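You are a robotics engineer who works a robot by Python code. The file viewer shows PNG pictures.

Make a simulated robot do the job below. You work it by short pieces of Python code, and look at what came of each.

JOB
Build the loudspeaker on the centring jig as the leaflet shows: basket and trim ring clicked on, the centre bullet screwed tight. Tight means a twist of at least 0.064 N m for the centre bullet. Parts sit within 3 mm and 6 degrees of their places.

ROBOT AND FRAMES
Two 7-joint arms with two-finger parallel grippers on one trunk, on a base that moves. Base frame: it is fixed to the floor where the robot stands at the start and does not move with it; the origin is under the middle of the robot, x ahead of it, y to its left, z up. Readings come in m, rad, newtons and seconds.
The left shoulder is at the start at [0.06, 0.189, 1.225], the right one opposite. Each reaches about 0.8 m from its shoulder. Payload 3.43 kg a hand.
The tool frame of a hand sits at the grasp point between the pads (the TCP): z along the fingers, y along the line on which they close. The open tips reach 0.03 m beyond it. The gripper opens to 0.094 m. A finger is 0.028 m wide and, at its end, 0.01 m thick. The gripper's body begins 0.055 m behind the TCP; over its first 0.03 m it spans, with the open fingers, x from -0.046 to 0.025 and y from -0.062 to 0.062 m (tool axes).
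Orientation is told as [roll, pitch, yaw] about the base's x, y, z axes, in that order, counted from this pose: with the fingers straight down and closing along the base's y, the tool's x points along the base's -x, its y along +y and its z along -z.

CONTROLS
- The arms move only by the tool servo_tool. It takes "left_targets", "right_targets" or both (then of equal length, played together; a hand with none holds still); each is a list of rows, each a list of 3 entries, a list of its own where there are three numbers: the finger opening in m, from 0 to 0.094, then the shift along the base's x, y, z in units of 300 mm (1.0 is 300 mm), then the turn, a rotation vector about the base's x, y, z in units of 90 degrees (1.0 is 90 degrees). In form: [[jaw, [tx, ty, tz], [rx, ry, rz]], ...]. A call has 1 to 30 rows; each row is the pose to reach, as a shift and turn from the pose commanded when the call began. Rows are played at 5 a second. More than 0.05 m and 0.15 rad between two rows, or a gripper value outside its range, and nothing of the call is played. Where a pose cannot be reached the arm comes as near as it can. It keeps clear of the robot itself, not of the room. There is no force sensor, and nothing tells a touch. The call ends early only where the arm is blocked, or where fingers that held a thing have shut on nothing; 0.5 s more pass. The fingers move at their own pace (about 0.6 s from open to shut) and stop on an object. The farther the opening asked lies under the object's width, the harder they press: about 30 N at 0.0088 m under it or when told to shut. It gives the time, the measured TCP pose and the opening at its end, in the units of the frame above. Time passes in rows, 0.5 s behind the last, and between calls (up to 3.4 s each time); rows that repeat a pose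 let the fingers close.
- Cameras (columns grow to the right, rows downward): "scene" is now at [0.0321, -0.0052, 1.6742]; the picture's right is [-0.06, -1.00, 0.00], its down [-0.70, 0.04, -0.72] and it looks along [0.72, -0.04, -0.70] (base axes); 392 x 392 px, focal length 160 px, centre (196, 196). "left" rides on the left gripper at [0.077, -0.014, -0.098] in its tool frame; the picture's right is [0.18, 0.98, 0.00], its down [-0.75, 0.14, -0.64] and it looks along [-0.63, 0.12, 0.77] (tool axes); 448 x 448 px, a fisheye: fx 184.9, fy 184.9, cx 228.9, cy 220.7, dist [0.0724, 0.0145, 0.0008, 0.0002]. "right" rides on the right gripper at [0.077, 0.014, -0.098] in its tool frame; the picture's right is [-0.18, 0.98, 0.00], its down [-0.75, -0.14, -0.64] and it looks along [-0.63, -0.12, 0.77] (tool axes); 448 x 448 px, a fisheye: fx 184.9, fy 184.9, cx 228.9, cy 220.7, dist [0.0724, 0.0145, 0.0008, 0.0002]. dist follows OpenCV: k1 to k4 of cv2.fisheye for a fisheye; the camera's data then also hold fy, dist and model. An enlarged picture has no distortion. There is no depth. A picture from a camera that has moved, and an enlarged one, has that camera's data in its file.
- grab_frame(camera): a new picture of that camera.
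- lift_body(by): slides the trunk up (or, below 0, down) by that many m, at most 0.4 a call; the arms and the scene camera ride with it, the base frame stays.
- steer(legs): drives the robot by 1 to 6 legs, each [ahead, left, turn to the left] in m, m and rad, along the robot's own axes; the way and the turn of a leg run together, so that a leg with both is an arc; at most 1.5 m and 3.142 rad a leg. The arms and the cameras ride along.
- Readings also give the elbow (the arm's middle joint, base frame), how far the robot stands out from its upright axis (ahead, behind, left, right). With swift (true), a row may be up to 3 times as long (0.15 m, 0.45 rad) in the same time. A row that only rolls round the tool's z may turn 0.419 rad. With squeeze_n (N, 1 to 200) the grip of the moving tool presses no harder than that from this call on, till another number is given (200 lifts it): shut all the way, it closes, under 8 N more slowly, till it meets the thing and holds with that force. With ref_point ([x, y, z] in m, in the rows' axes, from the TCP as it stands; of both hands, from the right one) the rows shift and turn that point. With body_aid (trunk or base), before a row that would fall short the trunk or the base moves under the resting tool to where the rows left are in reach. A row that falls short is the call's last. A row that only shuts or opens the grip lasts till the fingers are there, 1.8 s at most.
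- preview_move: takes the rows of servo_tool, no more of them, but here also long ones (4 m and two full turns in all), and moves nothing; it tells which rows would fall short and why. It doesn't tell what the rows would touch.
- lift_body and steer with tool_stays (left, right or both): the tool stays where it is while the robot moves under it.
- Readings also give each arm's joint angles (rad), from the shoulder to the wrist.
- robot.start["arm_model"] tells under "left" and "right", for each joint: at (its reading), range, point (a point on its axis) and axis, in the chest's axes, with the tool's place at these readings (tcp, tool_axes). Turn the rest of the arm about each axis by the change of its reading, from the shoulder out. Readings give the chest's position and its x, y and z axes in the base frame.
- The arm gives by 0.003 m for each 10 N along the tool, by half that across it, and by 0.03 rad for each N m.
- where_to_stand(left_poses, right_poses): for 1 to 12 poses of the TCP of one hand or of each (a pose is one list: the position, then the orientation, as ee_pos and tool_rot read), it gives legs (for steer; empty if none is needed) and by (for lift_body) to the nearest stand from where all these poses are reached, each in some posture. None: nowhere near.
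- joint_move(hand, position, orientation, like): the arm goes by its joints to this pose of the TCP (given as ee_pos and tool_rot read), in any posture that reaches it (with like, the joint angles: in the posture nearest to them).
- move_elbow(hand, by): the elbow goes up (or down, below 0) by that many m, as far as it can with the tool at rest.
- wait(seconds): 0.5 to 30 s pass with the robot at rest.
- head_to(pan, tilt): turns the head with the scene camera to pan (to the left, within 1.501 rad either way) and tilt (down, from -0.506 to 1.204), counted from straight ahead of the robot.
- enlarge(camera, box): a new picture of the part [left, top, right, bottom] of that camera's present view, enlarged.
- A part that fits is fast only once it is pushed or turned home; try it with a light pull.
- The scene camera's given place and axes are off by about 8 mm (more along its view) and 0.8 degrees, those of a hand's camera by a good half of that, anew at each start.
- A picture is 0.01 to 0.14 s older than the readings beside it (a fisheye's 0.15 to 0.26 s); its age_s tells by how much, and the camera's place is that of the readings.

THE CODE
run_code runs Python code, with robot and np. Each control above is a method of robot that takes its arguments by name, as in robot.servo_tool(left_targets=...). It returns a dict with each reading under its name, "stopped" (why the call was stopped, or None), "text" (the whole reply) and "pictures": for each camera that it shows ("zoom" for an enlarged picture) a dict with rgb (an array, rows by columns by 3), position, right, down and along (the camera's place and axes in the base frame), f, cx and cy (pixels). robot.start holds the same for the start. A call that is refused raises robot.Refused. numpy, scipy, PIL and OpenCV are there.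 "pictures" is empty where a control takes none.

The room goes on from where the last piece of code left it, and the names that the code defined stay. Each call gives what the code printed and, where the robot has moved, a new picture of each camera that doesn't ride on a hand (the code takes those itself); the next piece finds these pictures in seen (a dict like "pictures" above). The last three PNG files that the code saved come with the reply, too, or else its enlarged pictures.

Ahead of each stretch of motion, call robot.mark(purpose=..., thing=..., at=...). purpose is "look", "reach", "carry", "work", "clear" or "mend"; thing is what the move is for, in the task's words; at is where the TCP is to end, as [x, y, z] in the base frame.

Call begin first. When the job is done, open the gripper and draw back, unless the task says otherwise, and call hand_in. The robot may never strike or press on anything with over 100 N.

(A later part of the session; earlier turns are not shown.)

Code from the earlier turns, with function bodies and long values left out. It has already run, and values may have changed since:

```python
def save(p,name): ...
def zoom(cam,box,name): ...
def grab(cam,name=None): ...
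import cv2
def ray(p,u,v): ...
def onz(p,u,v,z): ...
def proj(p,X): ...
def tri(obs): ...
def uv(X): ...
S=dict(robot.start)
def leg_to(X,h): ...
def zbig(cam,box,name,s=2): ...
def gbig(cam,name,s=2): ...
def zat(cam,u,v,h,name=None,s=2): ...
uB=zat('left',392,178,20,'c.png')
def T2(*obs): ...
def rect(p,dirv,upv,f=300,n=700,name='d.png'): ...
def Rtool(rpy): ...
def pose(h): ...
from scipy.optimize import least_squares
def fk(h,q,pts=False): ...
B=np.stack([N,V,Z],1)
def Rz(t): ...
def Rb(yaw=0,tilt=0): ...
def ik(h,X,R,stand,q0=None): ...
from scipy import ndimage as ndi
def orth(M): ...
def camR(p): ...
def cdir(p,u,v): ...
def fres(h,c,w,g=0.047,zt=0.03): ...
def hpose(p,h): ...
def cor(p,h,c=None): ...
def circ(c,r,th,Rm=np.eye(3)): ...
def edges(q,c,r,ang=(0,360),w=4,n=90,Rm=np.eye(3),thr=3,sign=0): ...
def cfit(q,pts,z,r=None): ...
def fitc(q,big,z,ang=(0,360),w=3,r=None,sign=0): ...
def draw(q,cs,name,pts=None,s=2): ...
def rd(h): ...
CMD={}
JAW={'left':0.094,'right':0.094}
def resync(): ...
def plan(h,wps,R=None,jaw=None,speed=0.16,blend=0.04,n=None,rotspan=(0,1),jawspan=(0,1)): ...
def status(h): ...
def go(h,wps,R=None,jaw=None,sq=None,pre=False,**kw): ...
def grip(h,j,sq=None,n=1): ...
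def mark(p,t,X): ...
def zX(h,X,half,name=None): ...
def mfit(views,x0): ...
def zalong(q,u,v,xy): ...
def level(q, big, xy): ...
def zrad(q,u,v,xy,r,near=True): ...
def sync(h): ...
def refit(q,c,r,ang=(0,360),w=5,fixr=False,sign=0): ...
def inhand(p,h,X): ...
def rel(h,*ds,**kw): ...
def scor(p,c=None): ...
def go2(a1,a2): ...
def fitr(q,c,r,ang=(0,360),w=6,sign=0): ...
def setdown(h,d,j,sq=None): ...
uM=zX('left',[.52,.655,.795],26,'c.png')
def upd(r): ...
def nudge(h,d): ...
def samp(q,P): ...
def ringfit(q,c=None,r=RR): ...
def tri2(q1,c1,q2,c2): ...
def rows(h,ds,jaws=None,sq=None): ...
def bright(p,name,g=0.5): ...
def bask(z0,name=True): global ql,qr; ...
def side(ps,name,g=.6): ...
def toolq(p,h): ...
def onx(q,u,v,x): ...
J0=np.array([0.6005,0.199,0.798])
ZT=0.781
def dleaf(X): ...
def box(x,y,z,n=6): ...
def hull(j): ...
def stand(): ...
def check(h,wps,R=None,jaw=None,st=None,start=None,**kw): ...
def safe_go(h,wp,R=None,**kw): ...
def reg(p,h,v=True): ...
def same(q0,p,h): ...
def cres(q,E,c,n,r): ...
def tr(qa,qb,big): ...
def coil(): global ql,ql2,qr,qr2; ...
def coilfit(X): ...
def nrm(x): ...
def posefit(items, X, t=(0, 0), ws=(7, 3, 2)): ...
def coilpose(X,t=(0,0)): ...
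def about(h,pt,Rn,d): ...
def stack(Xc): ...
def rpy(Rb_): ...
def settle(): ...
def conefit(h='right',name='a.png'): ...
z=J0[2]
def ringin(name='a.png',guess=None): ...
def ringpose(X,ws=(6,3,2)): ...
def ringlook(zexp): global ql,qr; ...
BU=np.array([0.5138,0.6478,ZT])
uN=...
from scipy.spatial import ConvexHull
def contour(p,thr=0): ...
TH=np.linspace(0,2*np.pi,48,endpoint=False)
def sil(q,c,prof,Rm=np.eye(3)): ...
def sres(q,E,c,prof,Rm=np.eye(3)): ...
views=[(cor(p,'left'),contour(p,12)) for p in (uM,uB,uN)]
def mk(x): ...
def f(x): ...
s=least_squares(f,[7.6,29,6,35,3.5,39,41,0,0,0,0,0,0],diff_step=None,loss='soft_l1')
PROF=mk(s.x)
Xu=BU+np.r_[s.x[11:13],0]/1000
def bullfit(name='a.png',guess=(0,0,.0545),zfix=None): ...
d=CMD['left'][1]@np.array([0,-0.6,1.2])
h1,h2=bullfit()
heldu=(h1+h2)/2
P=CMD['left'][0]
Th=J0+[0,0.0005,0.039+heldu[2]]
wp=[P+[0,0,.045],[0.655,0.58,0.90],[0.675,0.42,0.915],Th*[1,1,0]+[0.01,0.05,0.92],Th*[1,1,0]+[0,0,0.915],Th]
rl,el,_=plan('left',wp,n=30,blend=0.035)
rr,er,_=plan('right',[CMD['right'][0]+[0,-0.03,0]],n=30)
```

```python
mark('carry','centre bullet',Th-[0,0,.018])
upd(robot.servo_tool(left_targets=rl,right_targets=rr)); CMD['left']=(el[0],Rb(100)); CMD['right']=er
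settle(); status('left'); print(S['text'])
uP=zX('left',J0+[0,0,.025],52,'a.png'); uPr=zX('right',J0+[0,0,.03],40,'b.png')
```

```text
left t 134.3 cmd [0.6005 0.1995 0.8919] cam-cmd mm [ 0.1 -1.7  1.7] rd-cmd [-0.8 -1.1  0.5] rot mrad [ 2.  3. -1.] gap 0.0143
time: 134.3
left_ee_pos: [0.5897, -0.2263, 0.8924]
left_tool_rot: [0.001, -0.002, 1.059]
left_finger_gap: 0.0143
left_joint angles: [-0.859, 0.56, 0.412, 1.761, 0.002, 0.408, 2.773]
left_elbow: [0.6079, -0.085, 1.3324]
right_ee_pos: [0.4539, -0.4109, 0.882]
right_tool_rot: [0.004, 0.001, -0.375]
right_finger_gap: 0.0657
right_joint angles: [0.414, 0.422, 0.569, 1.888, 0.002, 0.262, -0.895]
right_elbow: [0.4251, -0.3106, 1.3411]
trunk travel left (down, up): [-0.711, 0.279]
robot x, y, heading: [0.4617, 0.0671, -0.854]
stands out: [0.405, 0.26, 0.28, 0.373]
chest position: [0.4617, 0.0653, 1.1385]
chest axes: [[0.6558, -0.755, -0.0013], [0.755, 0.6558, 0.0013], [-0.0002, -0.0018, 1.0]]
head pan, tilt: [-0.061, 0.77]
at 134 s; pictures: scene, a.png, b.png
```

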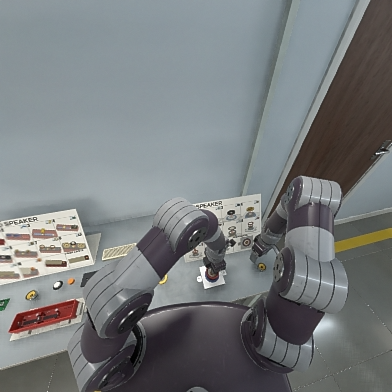

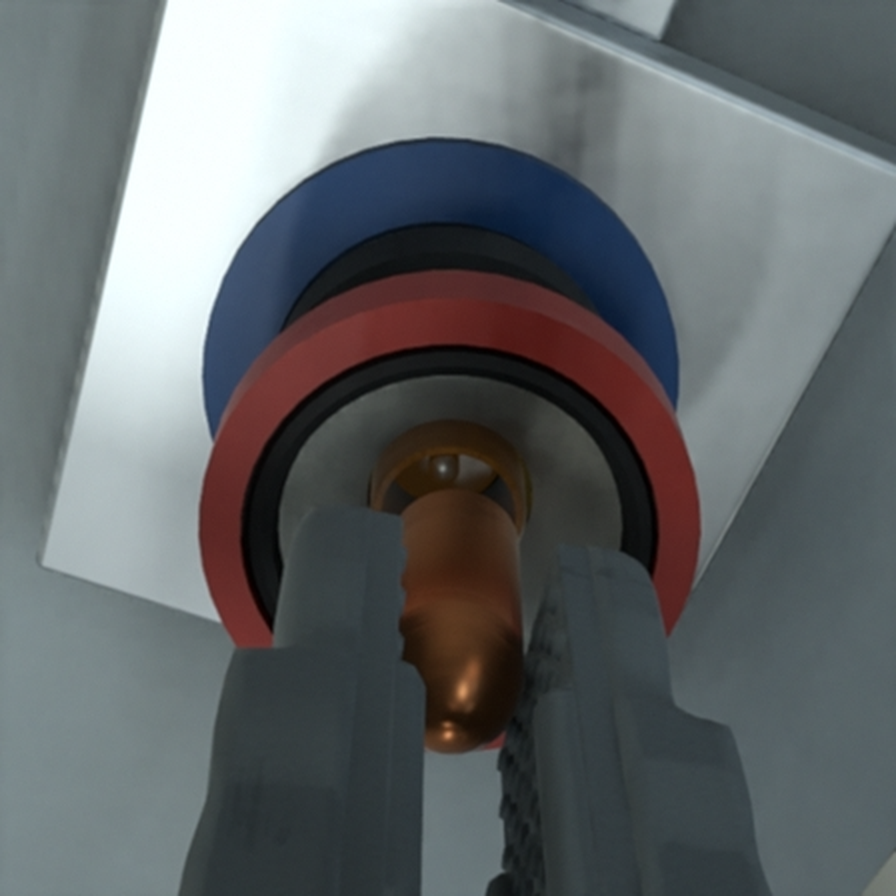

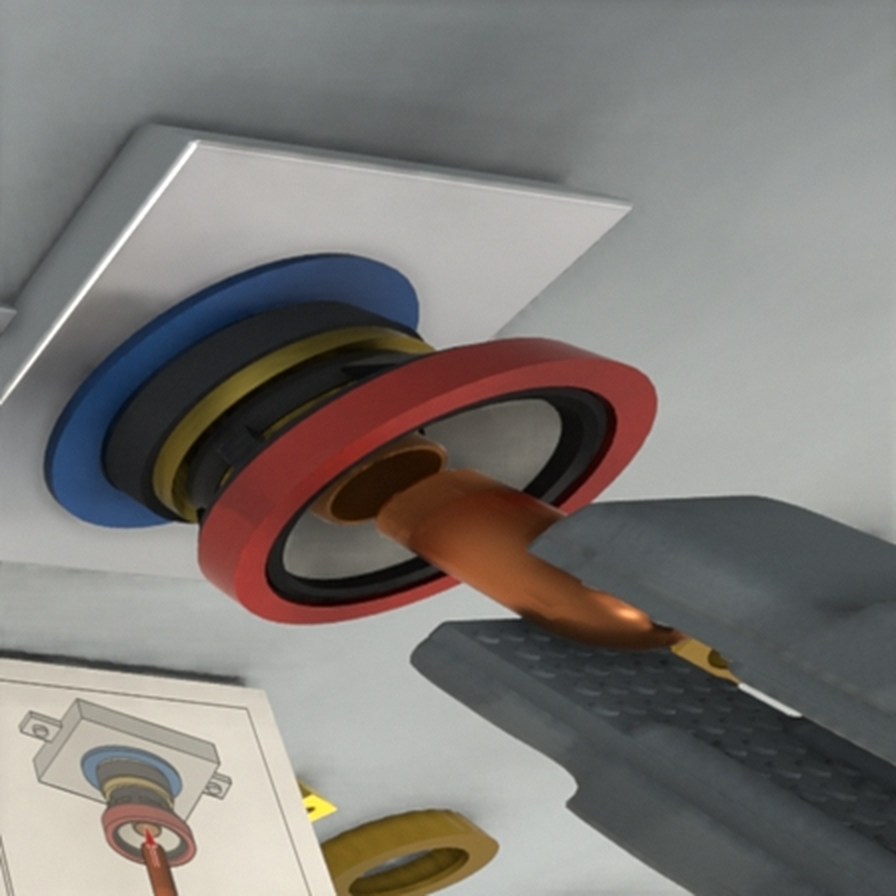

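```python
ql=reg(uP,'left'); qr=reg(uPr,'right')
ql2=same(ql,zX('left',J0+[0,0,.047],28,'a.png'),'left'); qr2=same(qr,zX('right',J0+[0,0,.053],20,'b.png'),'right')
P,R=hpose(uP,'left'); P=P+ql['position']-cor(uP,'left')['position']; X=P+R@np.array([-.001,.0001,.0542]); print((X-J0)*1000)
s_=zat('scene',*proj(scor(grab('scene')),J0+[0,0,.045]),10,'c.png')
```

```text
left ring [0.6018 0.1992 0.798 ] 34.01 92 0.041
right ring [0.6002 0.2007 0.798 ] 33.97 122 0.082
[-1.8114  0.2237 40.1931]
at 134 s; pictures: a.png, b.png, c.png
```

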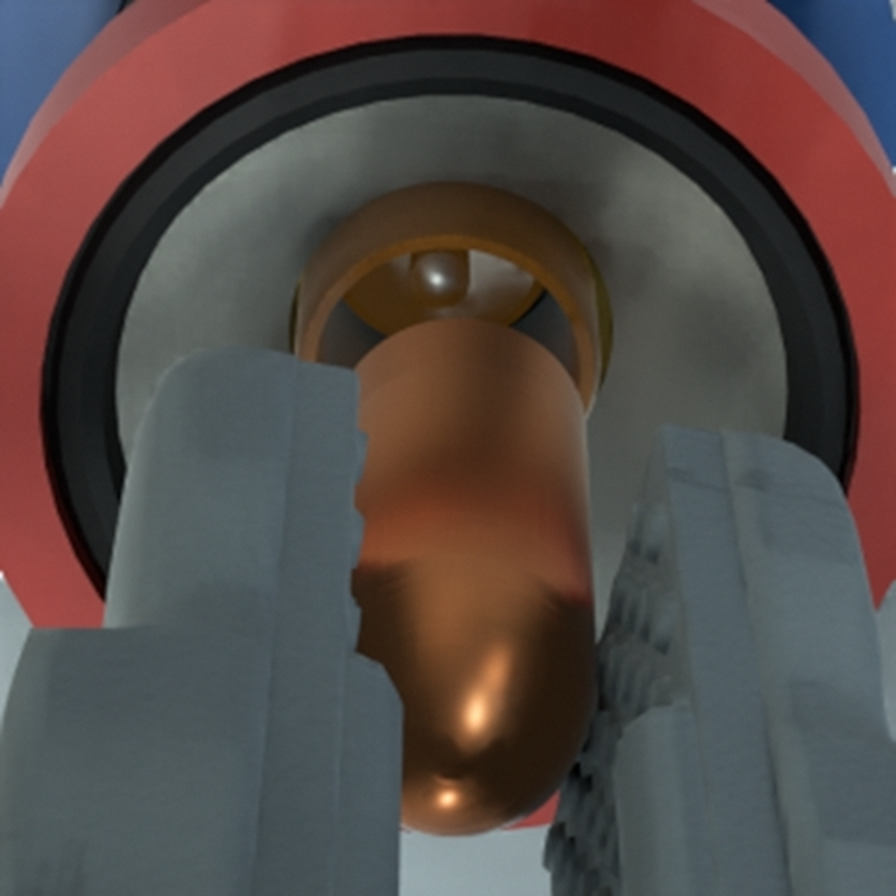

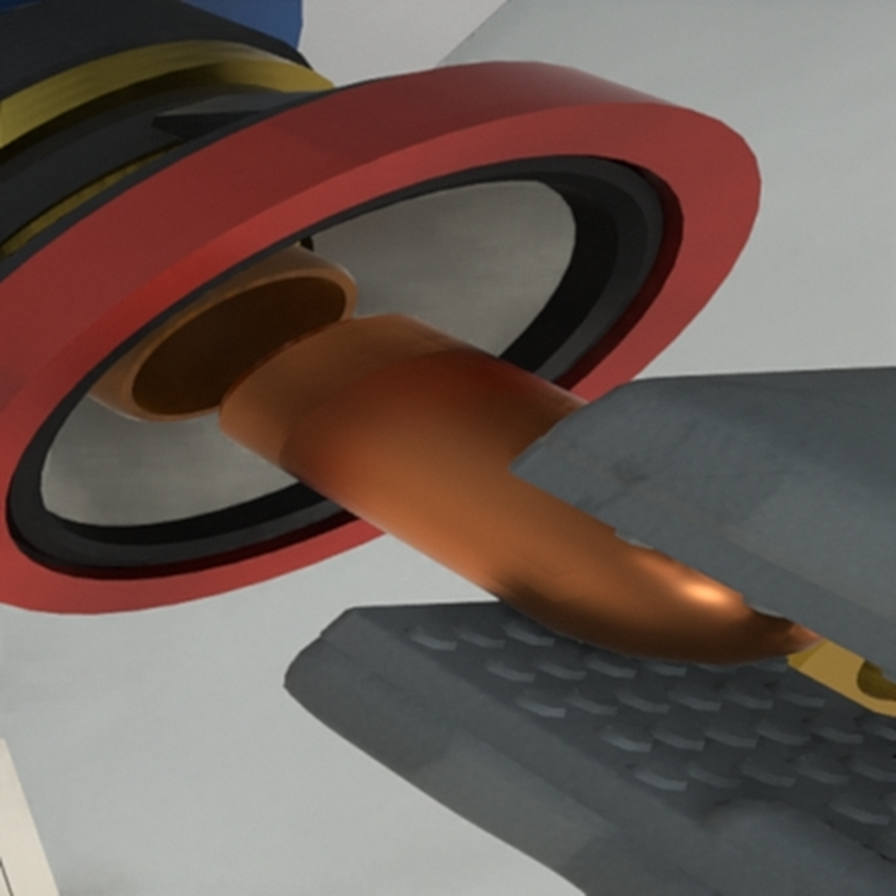

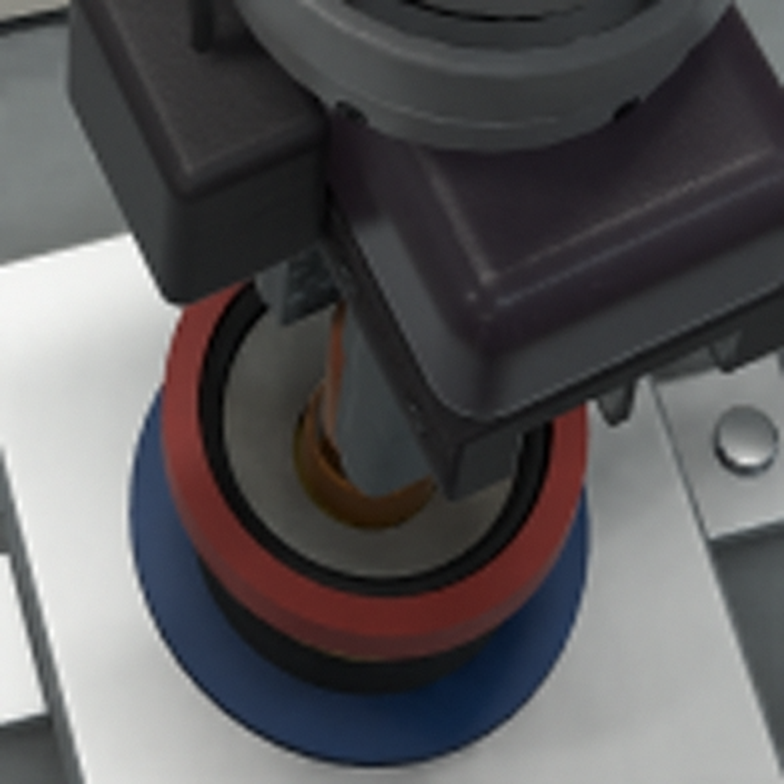

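```python
El=np.array([(358,365),(385,339),(420,323),(460,318),(500,324),(540,345),(570,378),(586,430),(591,520),(595,620),(595,700),(580,750),(555,792),(510,823),(460,836),(420,831)])/2
Er=np.array([(220,415),(232,389),(260,365),(300,340),(350,319),(390,313),(415,319),(470,346),(530,374),(575,395),(228,436),(280,466),(350,511),(430,560),(495,597),(555,632),(640,655),(720,664),(785,655)])/2
def f(x): 
    Rm=nrm(np.radians(x[3:5])); c=J0+x[:3]/1000
    return np.r_[sres(ql2,El,c,PROF,Rm),sres(qr2,Er,c,PROF,Rm),x[3:5]/3]
s=least_squares(f,[-1.8,.2,40.2,0,0],loss='soft_l1',f_scale=.5); print(s.x.round(2),s.fun.round(1))
t1=fitc(ql2,[(316,355),(335,303),(380,265),(440,249),(500,260),(550,295),(578,350)],z+.0348,(200,360),r=.0085,w=2); t2=fitc(qr2,[(132,388),(160,414),(215,407),(345,303),(310,277),(230,298),(165,343)],z+.0348,(150,400),sign=1); print(t2[1]); Xt=tri2(ql2,t1[0],qr2,t2[0])
print('tube L',(t1[0]-J0)*1000,'R',(t2[0]-J0)*1000,'stud',(onz(ql2,440/2,281/2,z+.0213)-J0)*1000,'pole',(cfit(ql2,np.array([(343,297),(362,322),(383,337),(515,322),(542,289)])/2,z+.0168,.0071)[0]-J0)*1000)
print('in hand',R.T@(J0+s.x[:3]/1000-P))
```

```text
[-1.85 -0.15 42.04  0.7   1.14] [ 1.   1.3  0.8  0.1  0.  -0.4 -0.3  0.3  0.5 -0.1 -1.2 -0.1  0.6  0.3
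 -0.4 -0.1 -1.3 -0.3 -0.9 -0.7  0.1  0.2  0.2  0.4  1.3  2.  -0.1 -0.5
  0.9  1.5  0.7  0.6 -0.5 -0.3 -2.6  0.2  0.4]
0.00836745723828883
offset mm [-0.94 -0.08 34.96] miss 0.0
tube L [-0.9572 -0.0105 34.8   ] R [-0.883   0.2047 34.8   ] stud [-0.5529  0.2286 21.3   ] pole [-0.6282  0.6969 16.8   ]
in hand [-0.0006  0.0002  0.0524]
at 134 s; pictures: none, as the robot has not moved
```

```python
heldu=np.array([-0.0007,0.0002,0.0533])
rel('left',[1.15,0.2,-4],[1.15,0.2,-17],n=7); settle(); status('left')
def blook():
    global ql,qr,ql2,qr2
    L=zX('left',J0+[0,0,.025],52); Rr=zX('right',J0+[0,0,.03],40); ql=reg(L,'left'); qr=reg(Rr,'right')
    ql2=same(ql,zat('left',229,197,28),'left'); qr2=same(qr,zX('right',J0+[0,0,.04],24),'right')
    P,R=hpose(L,'left'); P=P+ql['position']-cor(L,'left')['position']; X=P+R@heldu; print('foot by hand',(X-J0)*1000,'tips',(P+R@[0,0,.03]-J0)*1000)
    cs=[(X+[0,0,h],r) for r,h in PROF[1:4:2]]+[(Xt,.0085)]; draw(ql2,cs,'a.png'); draw(qr2,cs,'b.png'); return X
X=blook()
```

```text
left t 136.3 cmd [0.6017 0.1997 0.8749] cam-cmd mm [-0.3  0.5 -0.3] rd-cmd [-0.9 -0.6 -0.6] rot mrad [1. 3. 0.] gap 0.0143
left t 136.8 cmd [0.6017 0.1997 0.8749] cam-cmd mm [-0.2  0.4 -0.2] rd-cmd [-0.9 -0.6 -0.5] rot mrad [1. 3. 0.] gap 0.0143
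left ring [0.6015 0.2006 0.798 ] 33.84 94 0.04
right ring [0.6002 0.2007 0.798 ] 33.97 116 0.083
foot by hand [-0.5987  0.4516 22.8859] tips [-0.2174 -0.2186 46.1846]
at 137 s; pictures: scene, a.png, b.png
```

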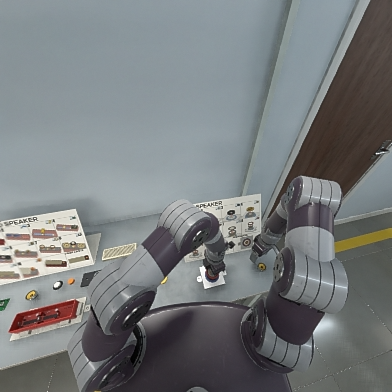

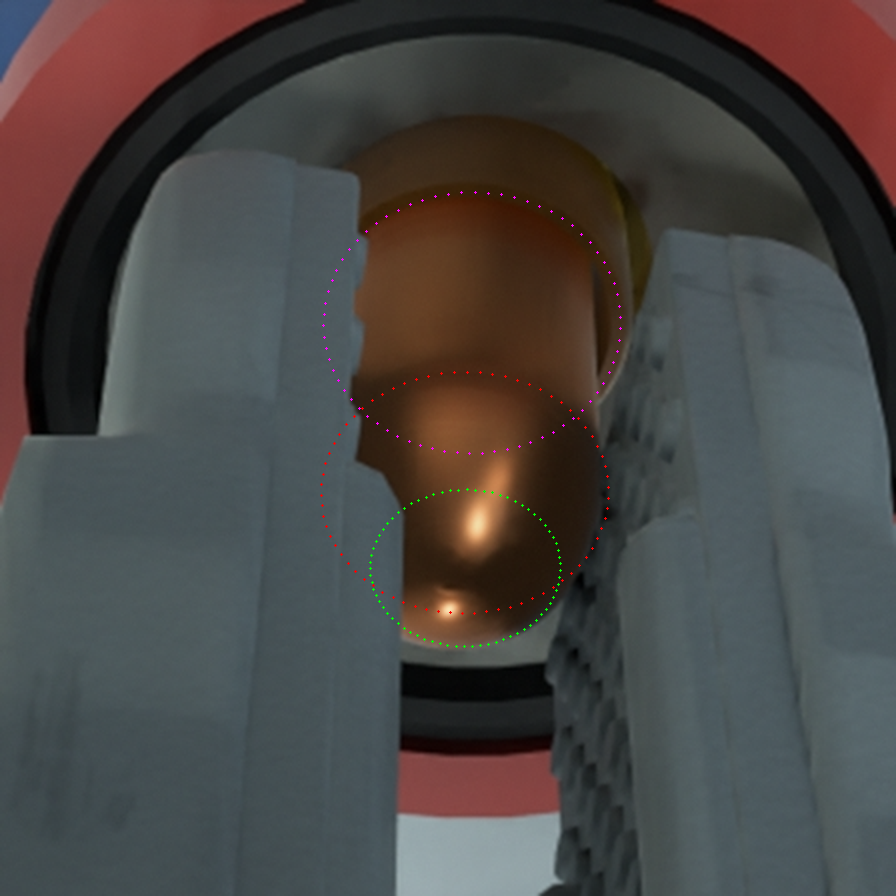

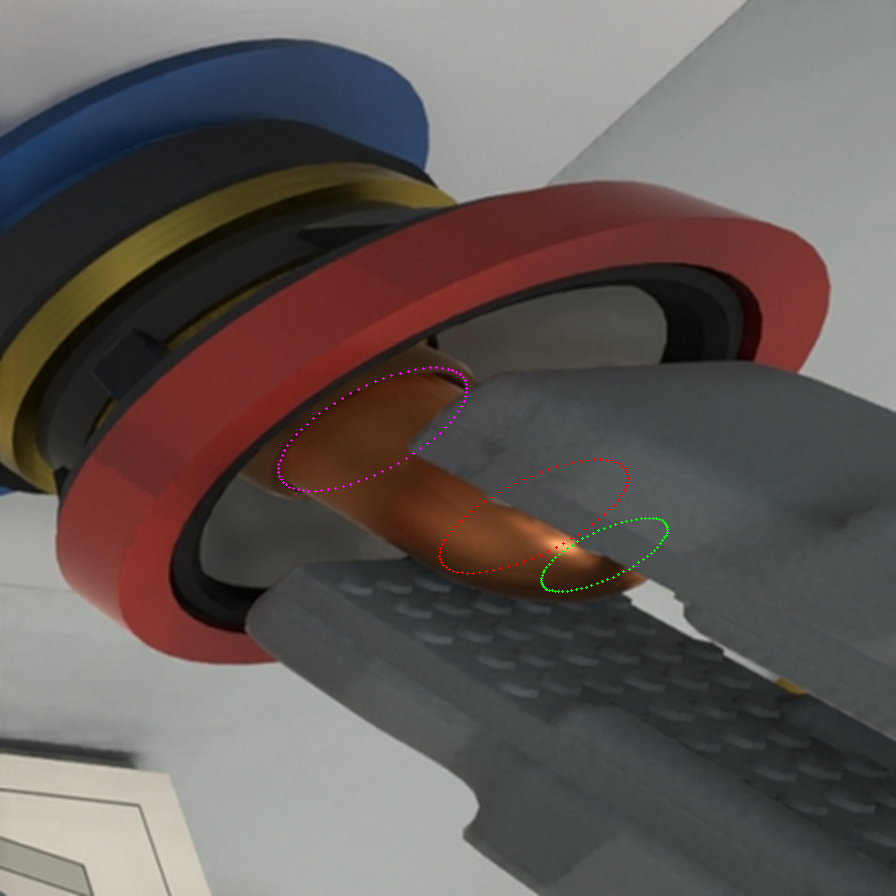

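```python
def tipz(big):
    L=grab('left'); P,R=hpose(L,'left'); P=P+ql['position']-cor(L,'left')['position']; C=P+R@np.array([.0138,S['left_finger_gap']/2+.0009,.03])
    X,e=tri([(ql,*proj(ql,C)),(qr2,big[0]/2,big[1]/2)]); print('pad corner by hand',(C-J0)*1000,'tri',(X-J0)*1000,e)
tipz((408,447))
RB=[int(x) for x in proj(cor(grab('right'),'right'),J0+[0,0,.04]).round()]
def rshot(): return zat('right',RB[0],RB[1],24)
SH=[rshot()]
rows('left',[[-0.1,0,-1.2],[-0.1,0,-2.4],[-0.1,0,-3.5]]); settle(); status('left'); X=blook(); SH.append(rshot()); side(SH[-2:],'c.png',.75)
```

```text
pad corner by hand [ -5.7469 -15.2075  46.1894] tri [ -5.3673 -16.0025  48.0744] [0.0001, 0.0001]
left t 138.0 cmd [0.6016 0.1997 0.8714] cam-cmd mm [-0.6 -1.5 -0. ] rd-cmd [ 0.3 -0.2 -0.6] rot mrad [ 1.  1. -1.] gap 0.0142
left t 138.5 cmd [0.6016 0.1997 0.8714] cam-cmd mm [-0.6 -1.5 -0.1] rd-cmd [ 0.3 -0.2 -0.6] rot mrad [ 1.  1. -1.] gap 0.0142
left ring [0.6012 0.1985 0.798 ] 33.78 95 0.042
right ring [0.6002 0.2008 0.798 ] 33.97 118 0.084
foot by hand [-0.6622  0.622  19.7763] tips [-0.3299 -0.0538 43.0755]
at 139 s; pictures: scene, a.png, b.png, c.png
```

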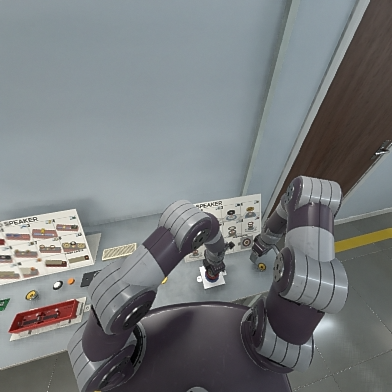

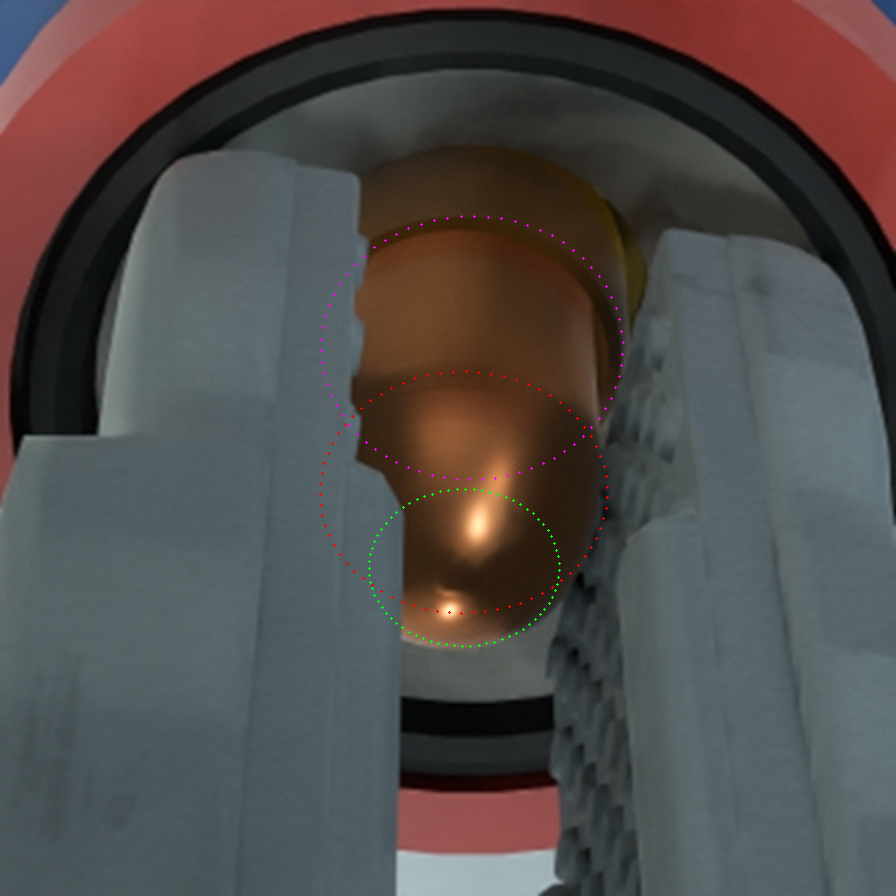

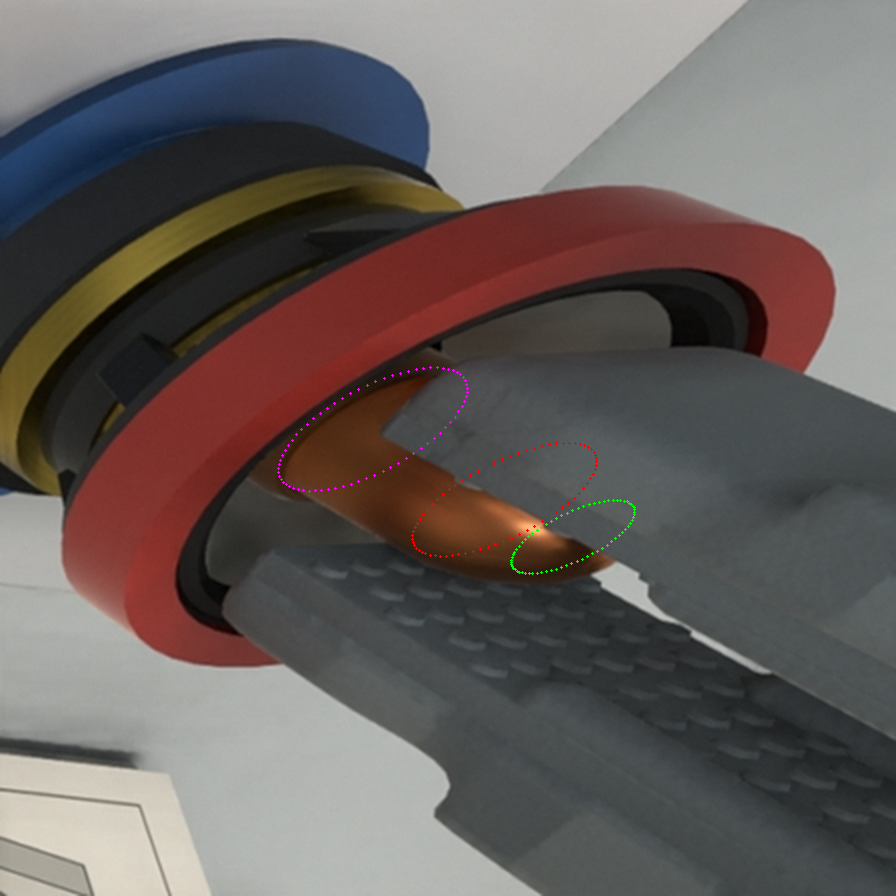

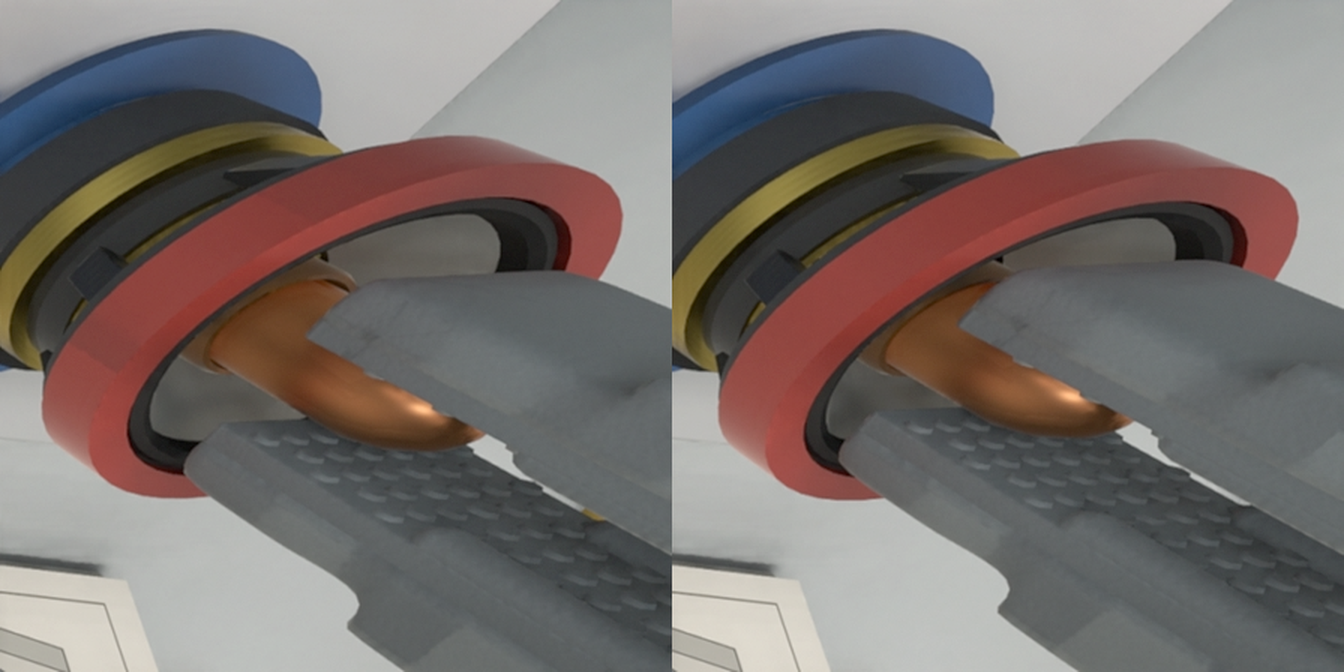

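```python
tipz((382,431))
rows('left',[[0,-0.3,-0.9],[0,-0.5,-1.8]]); settle(); status('left'); X=blook(); SH.append(rshot()); side(SH[-2:],'c.png',.75)
def stackpose():
    return posefit([(ql,0,.0303,[(yw+100,yw+260)],0),(ql,0,.0252,[(yw+100,yw+260)],1),(qr,0,.0303,[(-15,25),(120,160)],0),(qr,.0087,.0303,[(195,320)],0),(qr,0,.0252,[(195,320)],1)],J0+[-.0007,.0003,.0424],ws=(5,3,2))
yw=100; stackpose()
print(robot.preview_move(left_targets=[[0,[0.001*k,0,-0.0005*k],[0,0,-k*0.26]] for k in (1,2)])['text'])
```

```text
pad corner by hand [ -5.8233 -15.0292  43.0654] tri [ -5.4639 -15.8353  45.0308] [0.0002, 0.0002]
left t 139.1 cmd [0.6016 0.1992 0.8696] cam-cmd mm [-0.9 -1.5  1.3] rd-cmd [ 0.1 -0.2  0.8] rot mrad [ 0.  1. -1.] gap 0.0142
left t 139.6 cmd [0.6016 0.1992 0.8696] cam-cmd mm [-0.8 -1.4  1.4] rd-cmd [ 0.2 -0.1  0.8] rot mrad [-0.  1. -1.] gap 0.0142
left ring [0.6011 0.1986 0.798 ] 33.82 94 0.036
right ring [0.6001 0.2008 0.798 ] 33.98 124 0.081
foot by hand [-0.8212  0.1099 19.2752] tips [-0.4893 -0.5437 42.5751]
top [-1.21  0.14 42.93] lean deg [ 0.33 -0.15] scale [0.982 0.985 0.988 0.995 0.989] res 0.025
every row is in reach
at 140 s; pictures: scene, a.png, b.png, c.png
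```

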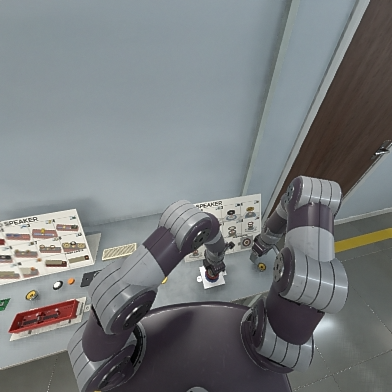

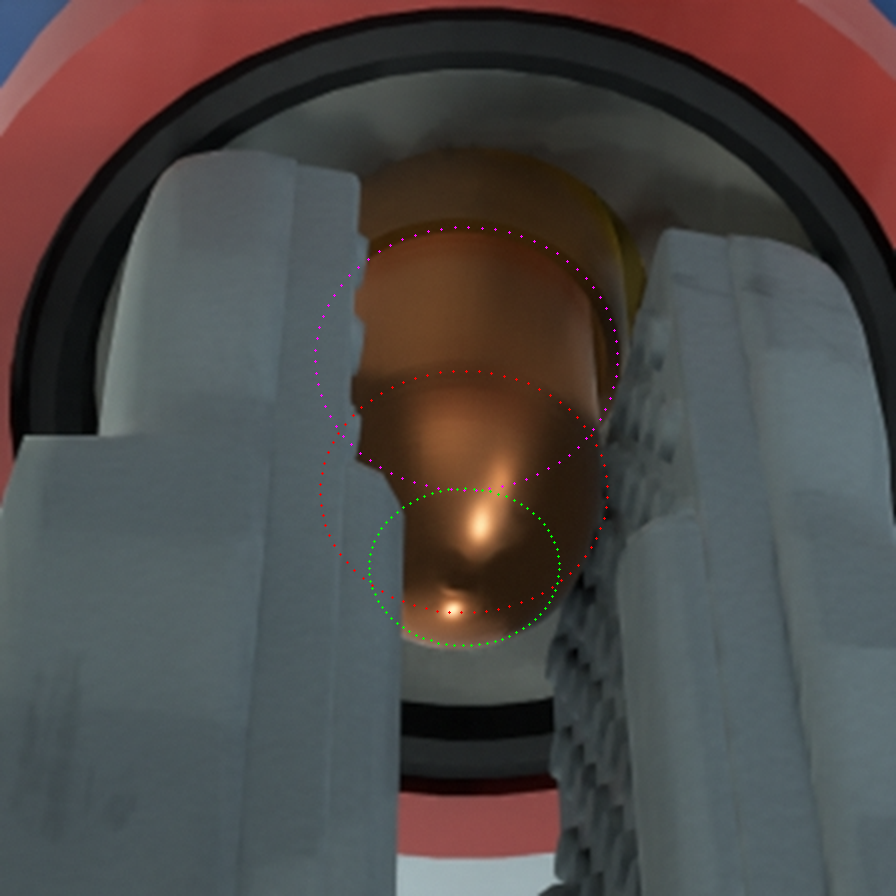

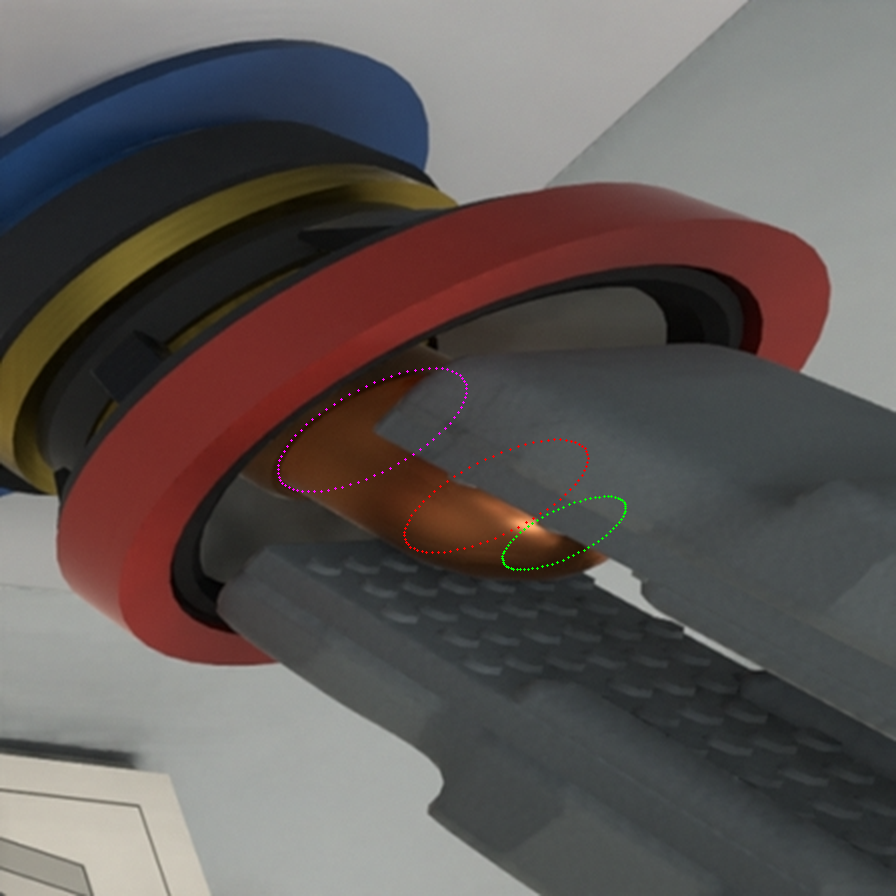

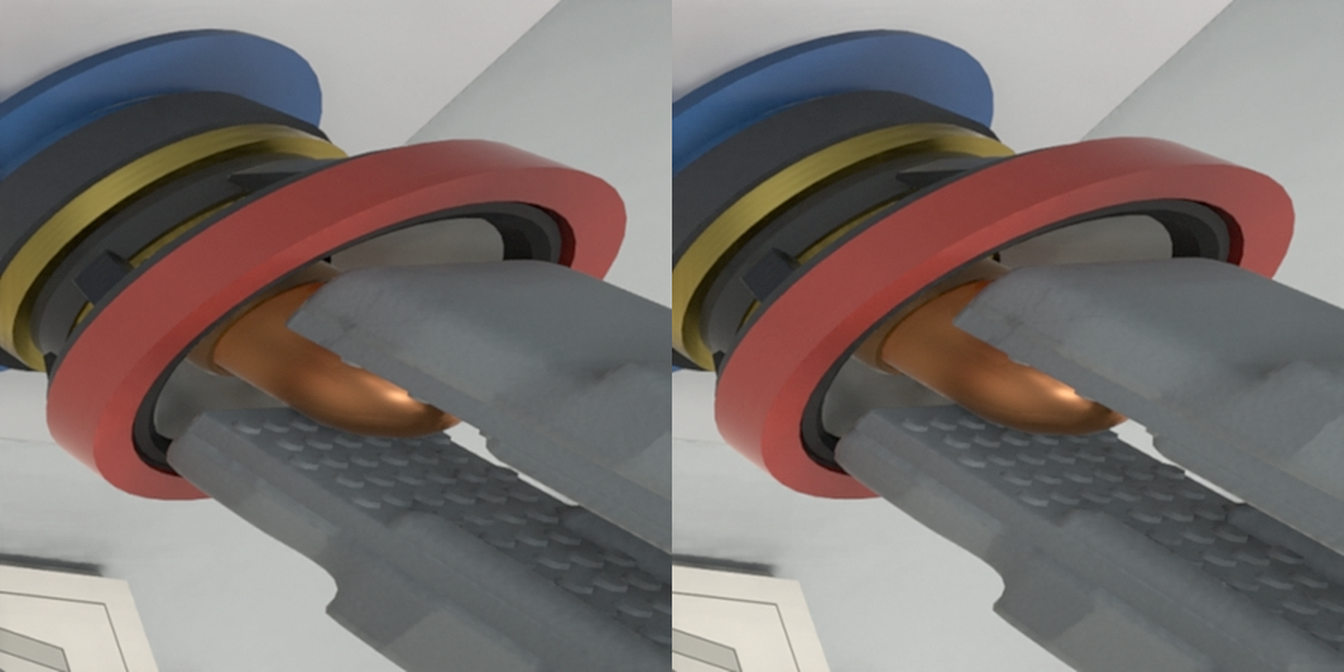

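```python
def turn(deg,dz=0,sq=None,step=19,jaw=None,ax=None):
    h='left'; P,R=CMD[h]; ax=heldu*[1,1,0] if ax is None else ax; n=int(np.ceil(abs(deg)/step))+1
    w=np.ones(n); w[0]=w[-1]=.5; fr=np.cumsum(w)/w.sum(); rr=[]; j=JAW[h] if jaw is None else jaw
    for f_ in fr:
        Rn=Rz(np.radians(deg*f_))@R; T=P+R@ax-Rn@ax+[0,0,dz*f_/1000]; rr.append([j,[float(x) for x in B@(T-P)/.3],[0,0,float(deg*f_/90)]])
    args={'left_targets':rr}
    if sq: args['squeeze_n']=sq
    upd(robot.servo_tool(**args)); CMD[h]=(T,Rn); JAW[h]=j; return status(h)
mark('work','centre bullet',CMD['left'][0])
turn(-150,dz=-0.3,sq=20); yw-=150; settle(); status('left'); X=blook(); SH.append(rshot()); side(SH[-2:],'c.png',.75); stackpose(); print(S['left_joint angles'])
```

```text
left t 141.7 cmd [0.6006 0.2003 0.8693] cam-cmd mm [-0.6 -0.5  1.8] rd-cmd [-1.2  1.3  1.2] rot mrad [5. 2. 2.] gap 0.0143
left t 142.2 cmd [0.6006 0.2003 0.8693] cam-cmd mm [-0.6 -0.4  1.7] rd-cmd [-1.2  1.3  1.2] rot mrad [5. 2. 1.] gap 0.0143
left ring [0.6011 0.1987 0.798 ] 33.89 89 0.05
right ring [0.6002 0.2008 0.798 ] 33.97 125 0.08
foot by hand [-0.27    0.8257 19.0552] tips [-0.8246  1.1253 42.358 ]
top [-1.15  0.67 42.5 ] lean deg [ 0.15 -0.06] scale [0.997 1.002 0.995 0.994 0.985] res 0.053
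[-0.855, 0.597, 0.457, 1.728, -0.002, 0.36, 0.154]
at 142 s; pictures: scene, a.png, b.png, c.png
```

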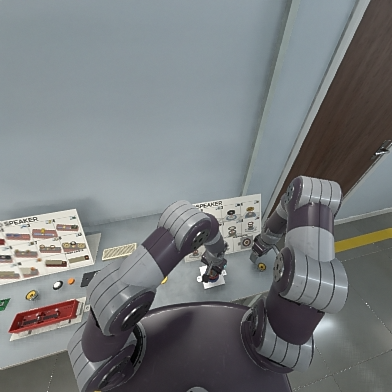

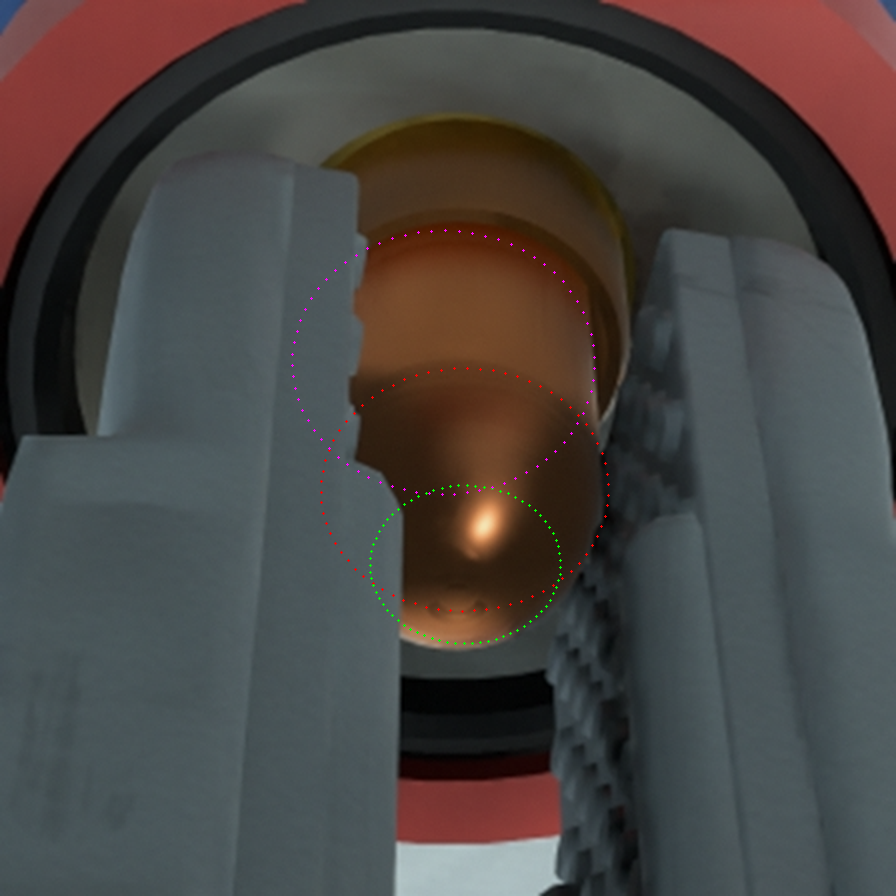

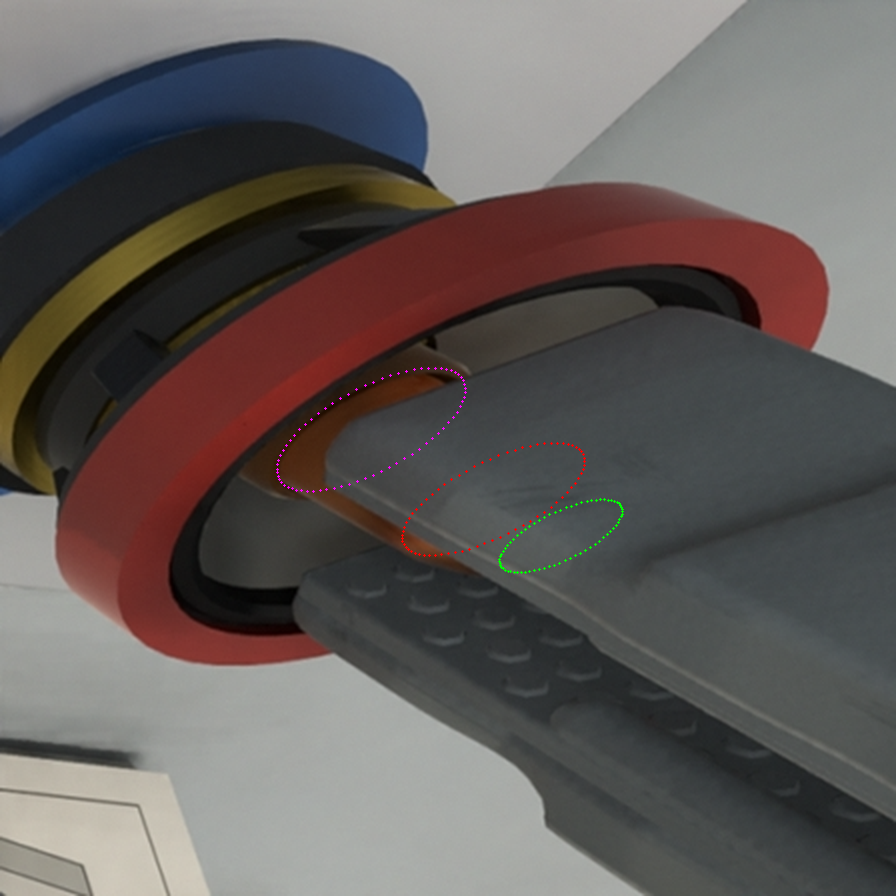

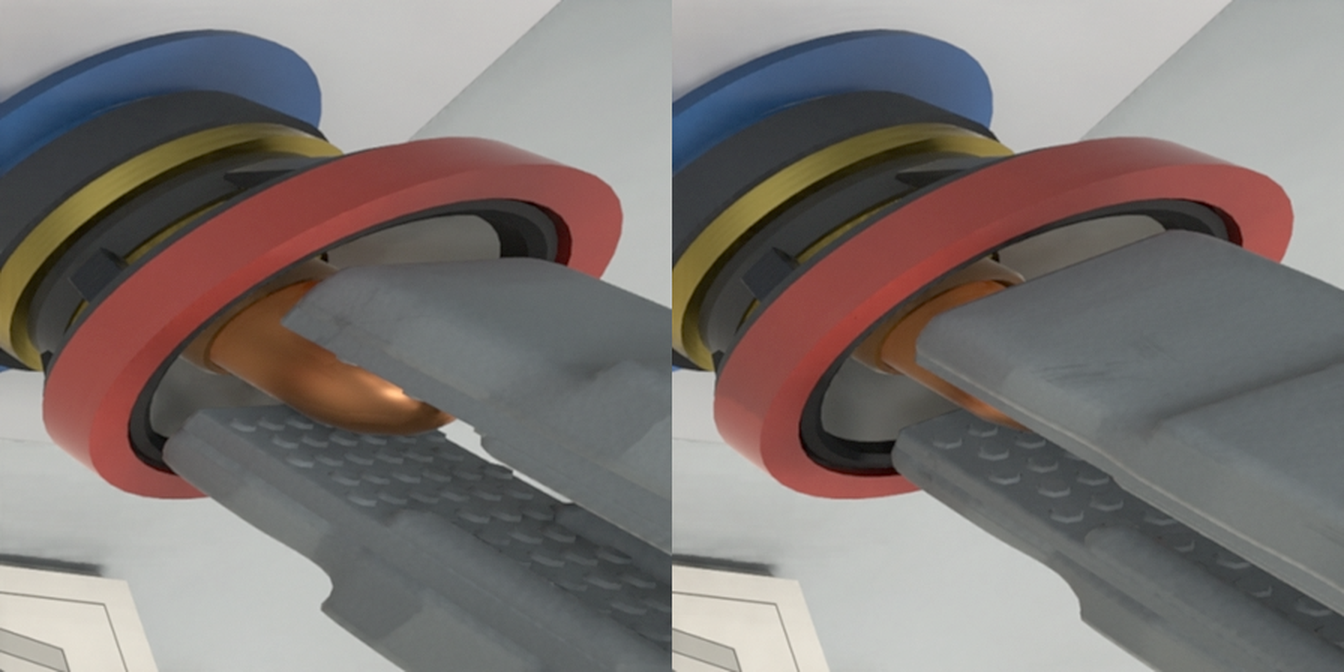

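```python
turn(-170,dz=-0.3); yw-=170; settle(); status('left'); X=blook(); SH.append(rshot()); side([SH[2],SH[-1]],'c.png',.75); stackpose(); print(S['left_joint angles'])
```

```text
left t 144.6 cmd [0.6019 0.1996 0.869 ] cam-cmd mm [ 0.4 -0.6  1.9] rd-cmd [ 1.  -0.2  1.4] rot mrad [-4. -2. -3.] gap 0.0143
left t 145.1 cmd [0.6019 0.1996 0.869 ] cam-cmd mm [ 0.3 -0.6  1.9] rd-cmd [ 1.  -0.2  1.4] rot mrad [-4. -2. -4.] gap 0.0143
left ring [0.6019 0.1998 0.798 ] 33.93 94 0.036
right ring [0.6002 0.2008 0.798 ] 33.98 125 0.073
foot by hand [-0.6239 -0.5279 18.754 ] tips [-0.0055 -0.7325 42.0563]
top [-1.19  0.19 42.62] lean deg [ 0.27 -0.16] scale [0.988 0.991 0.991 0.996 0.989] res 0.019
[-0.855, 0.592, 0.475, 1.707, 0.0, 0.363, -2.817]
at 145 s; pictures: scene, a.png, b.png, c.png
```

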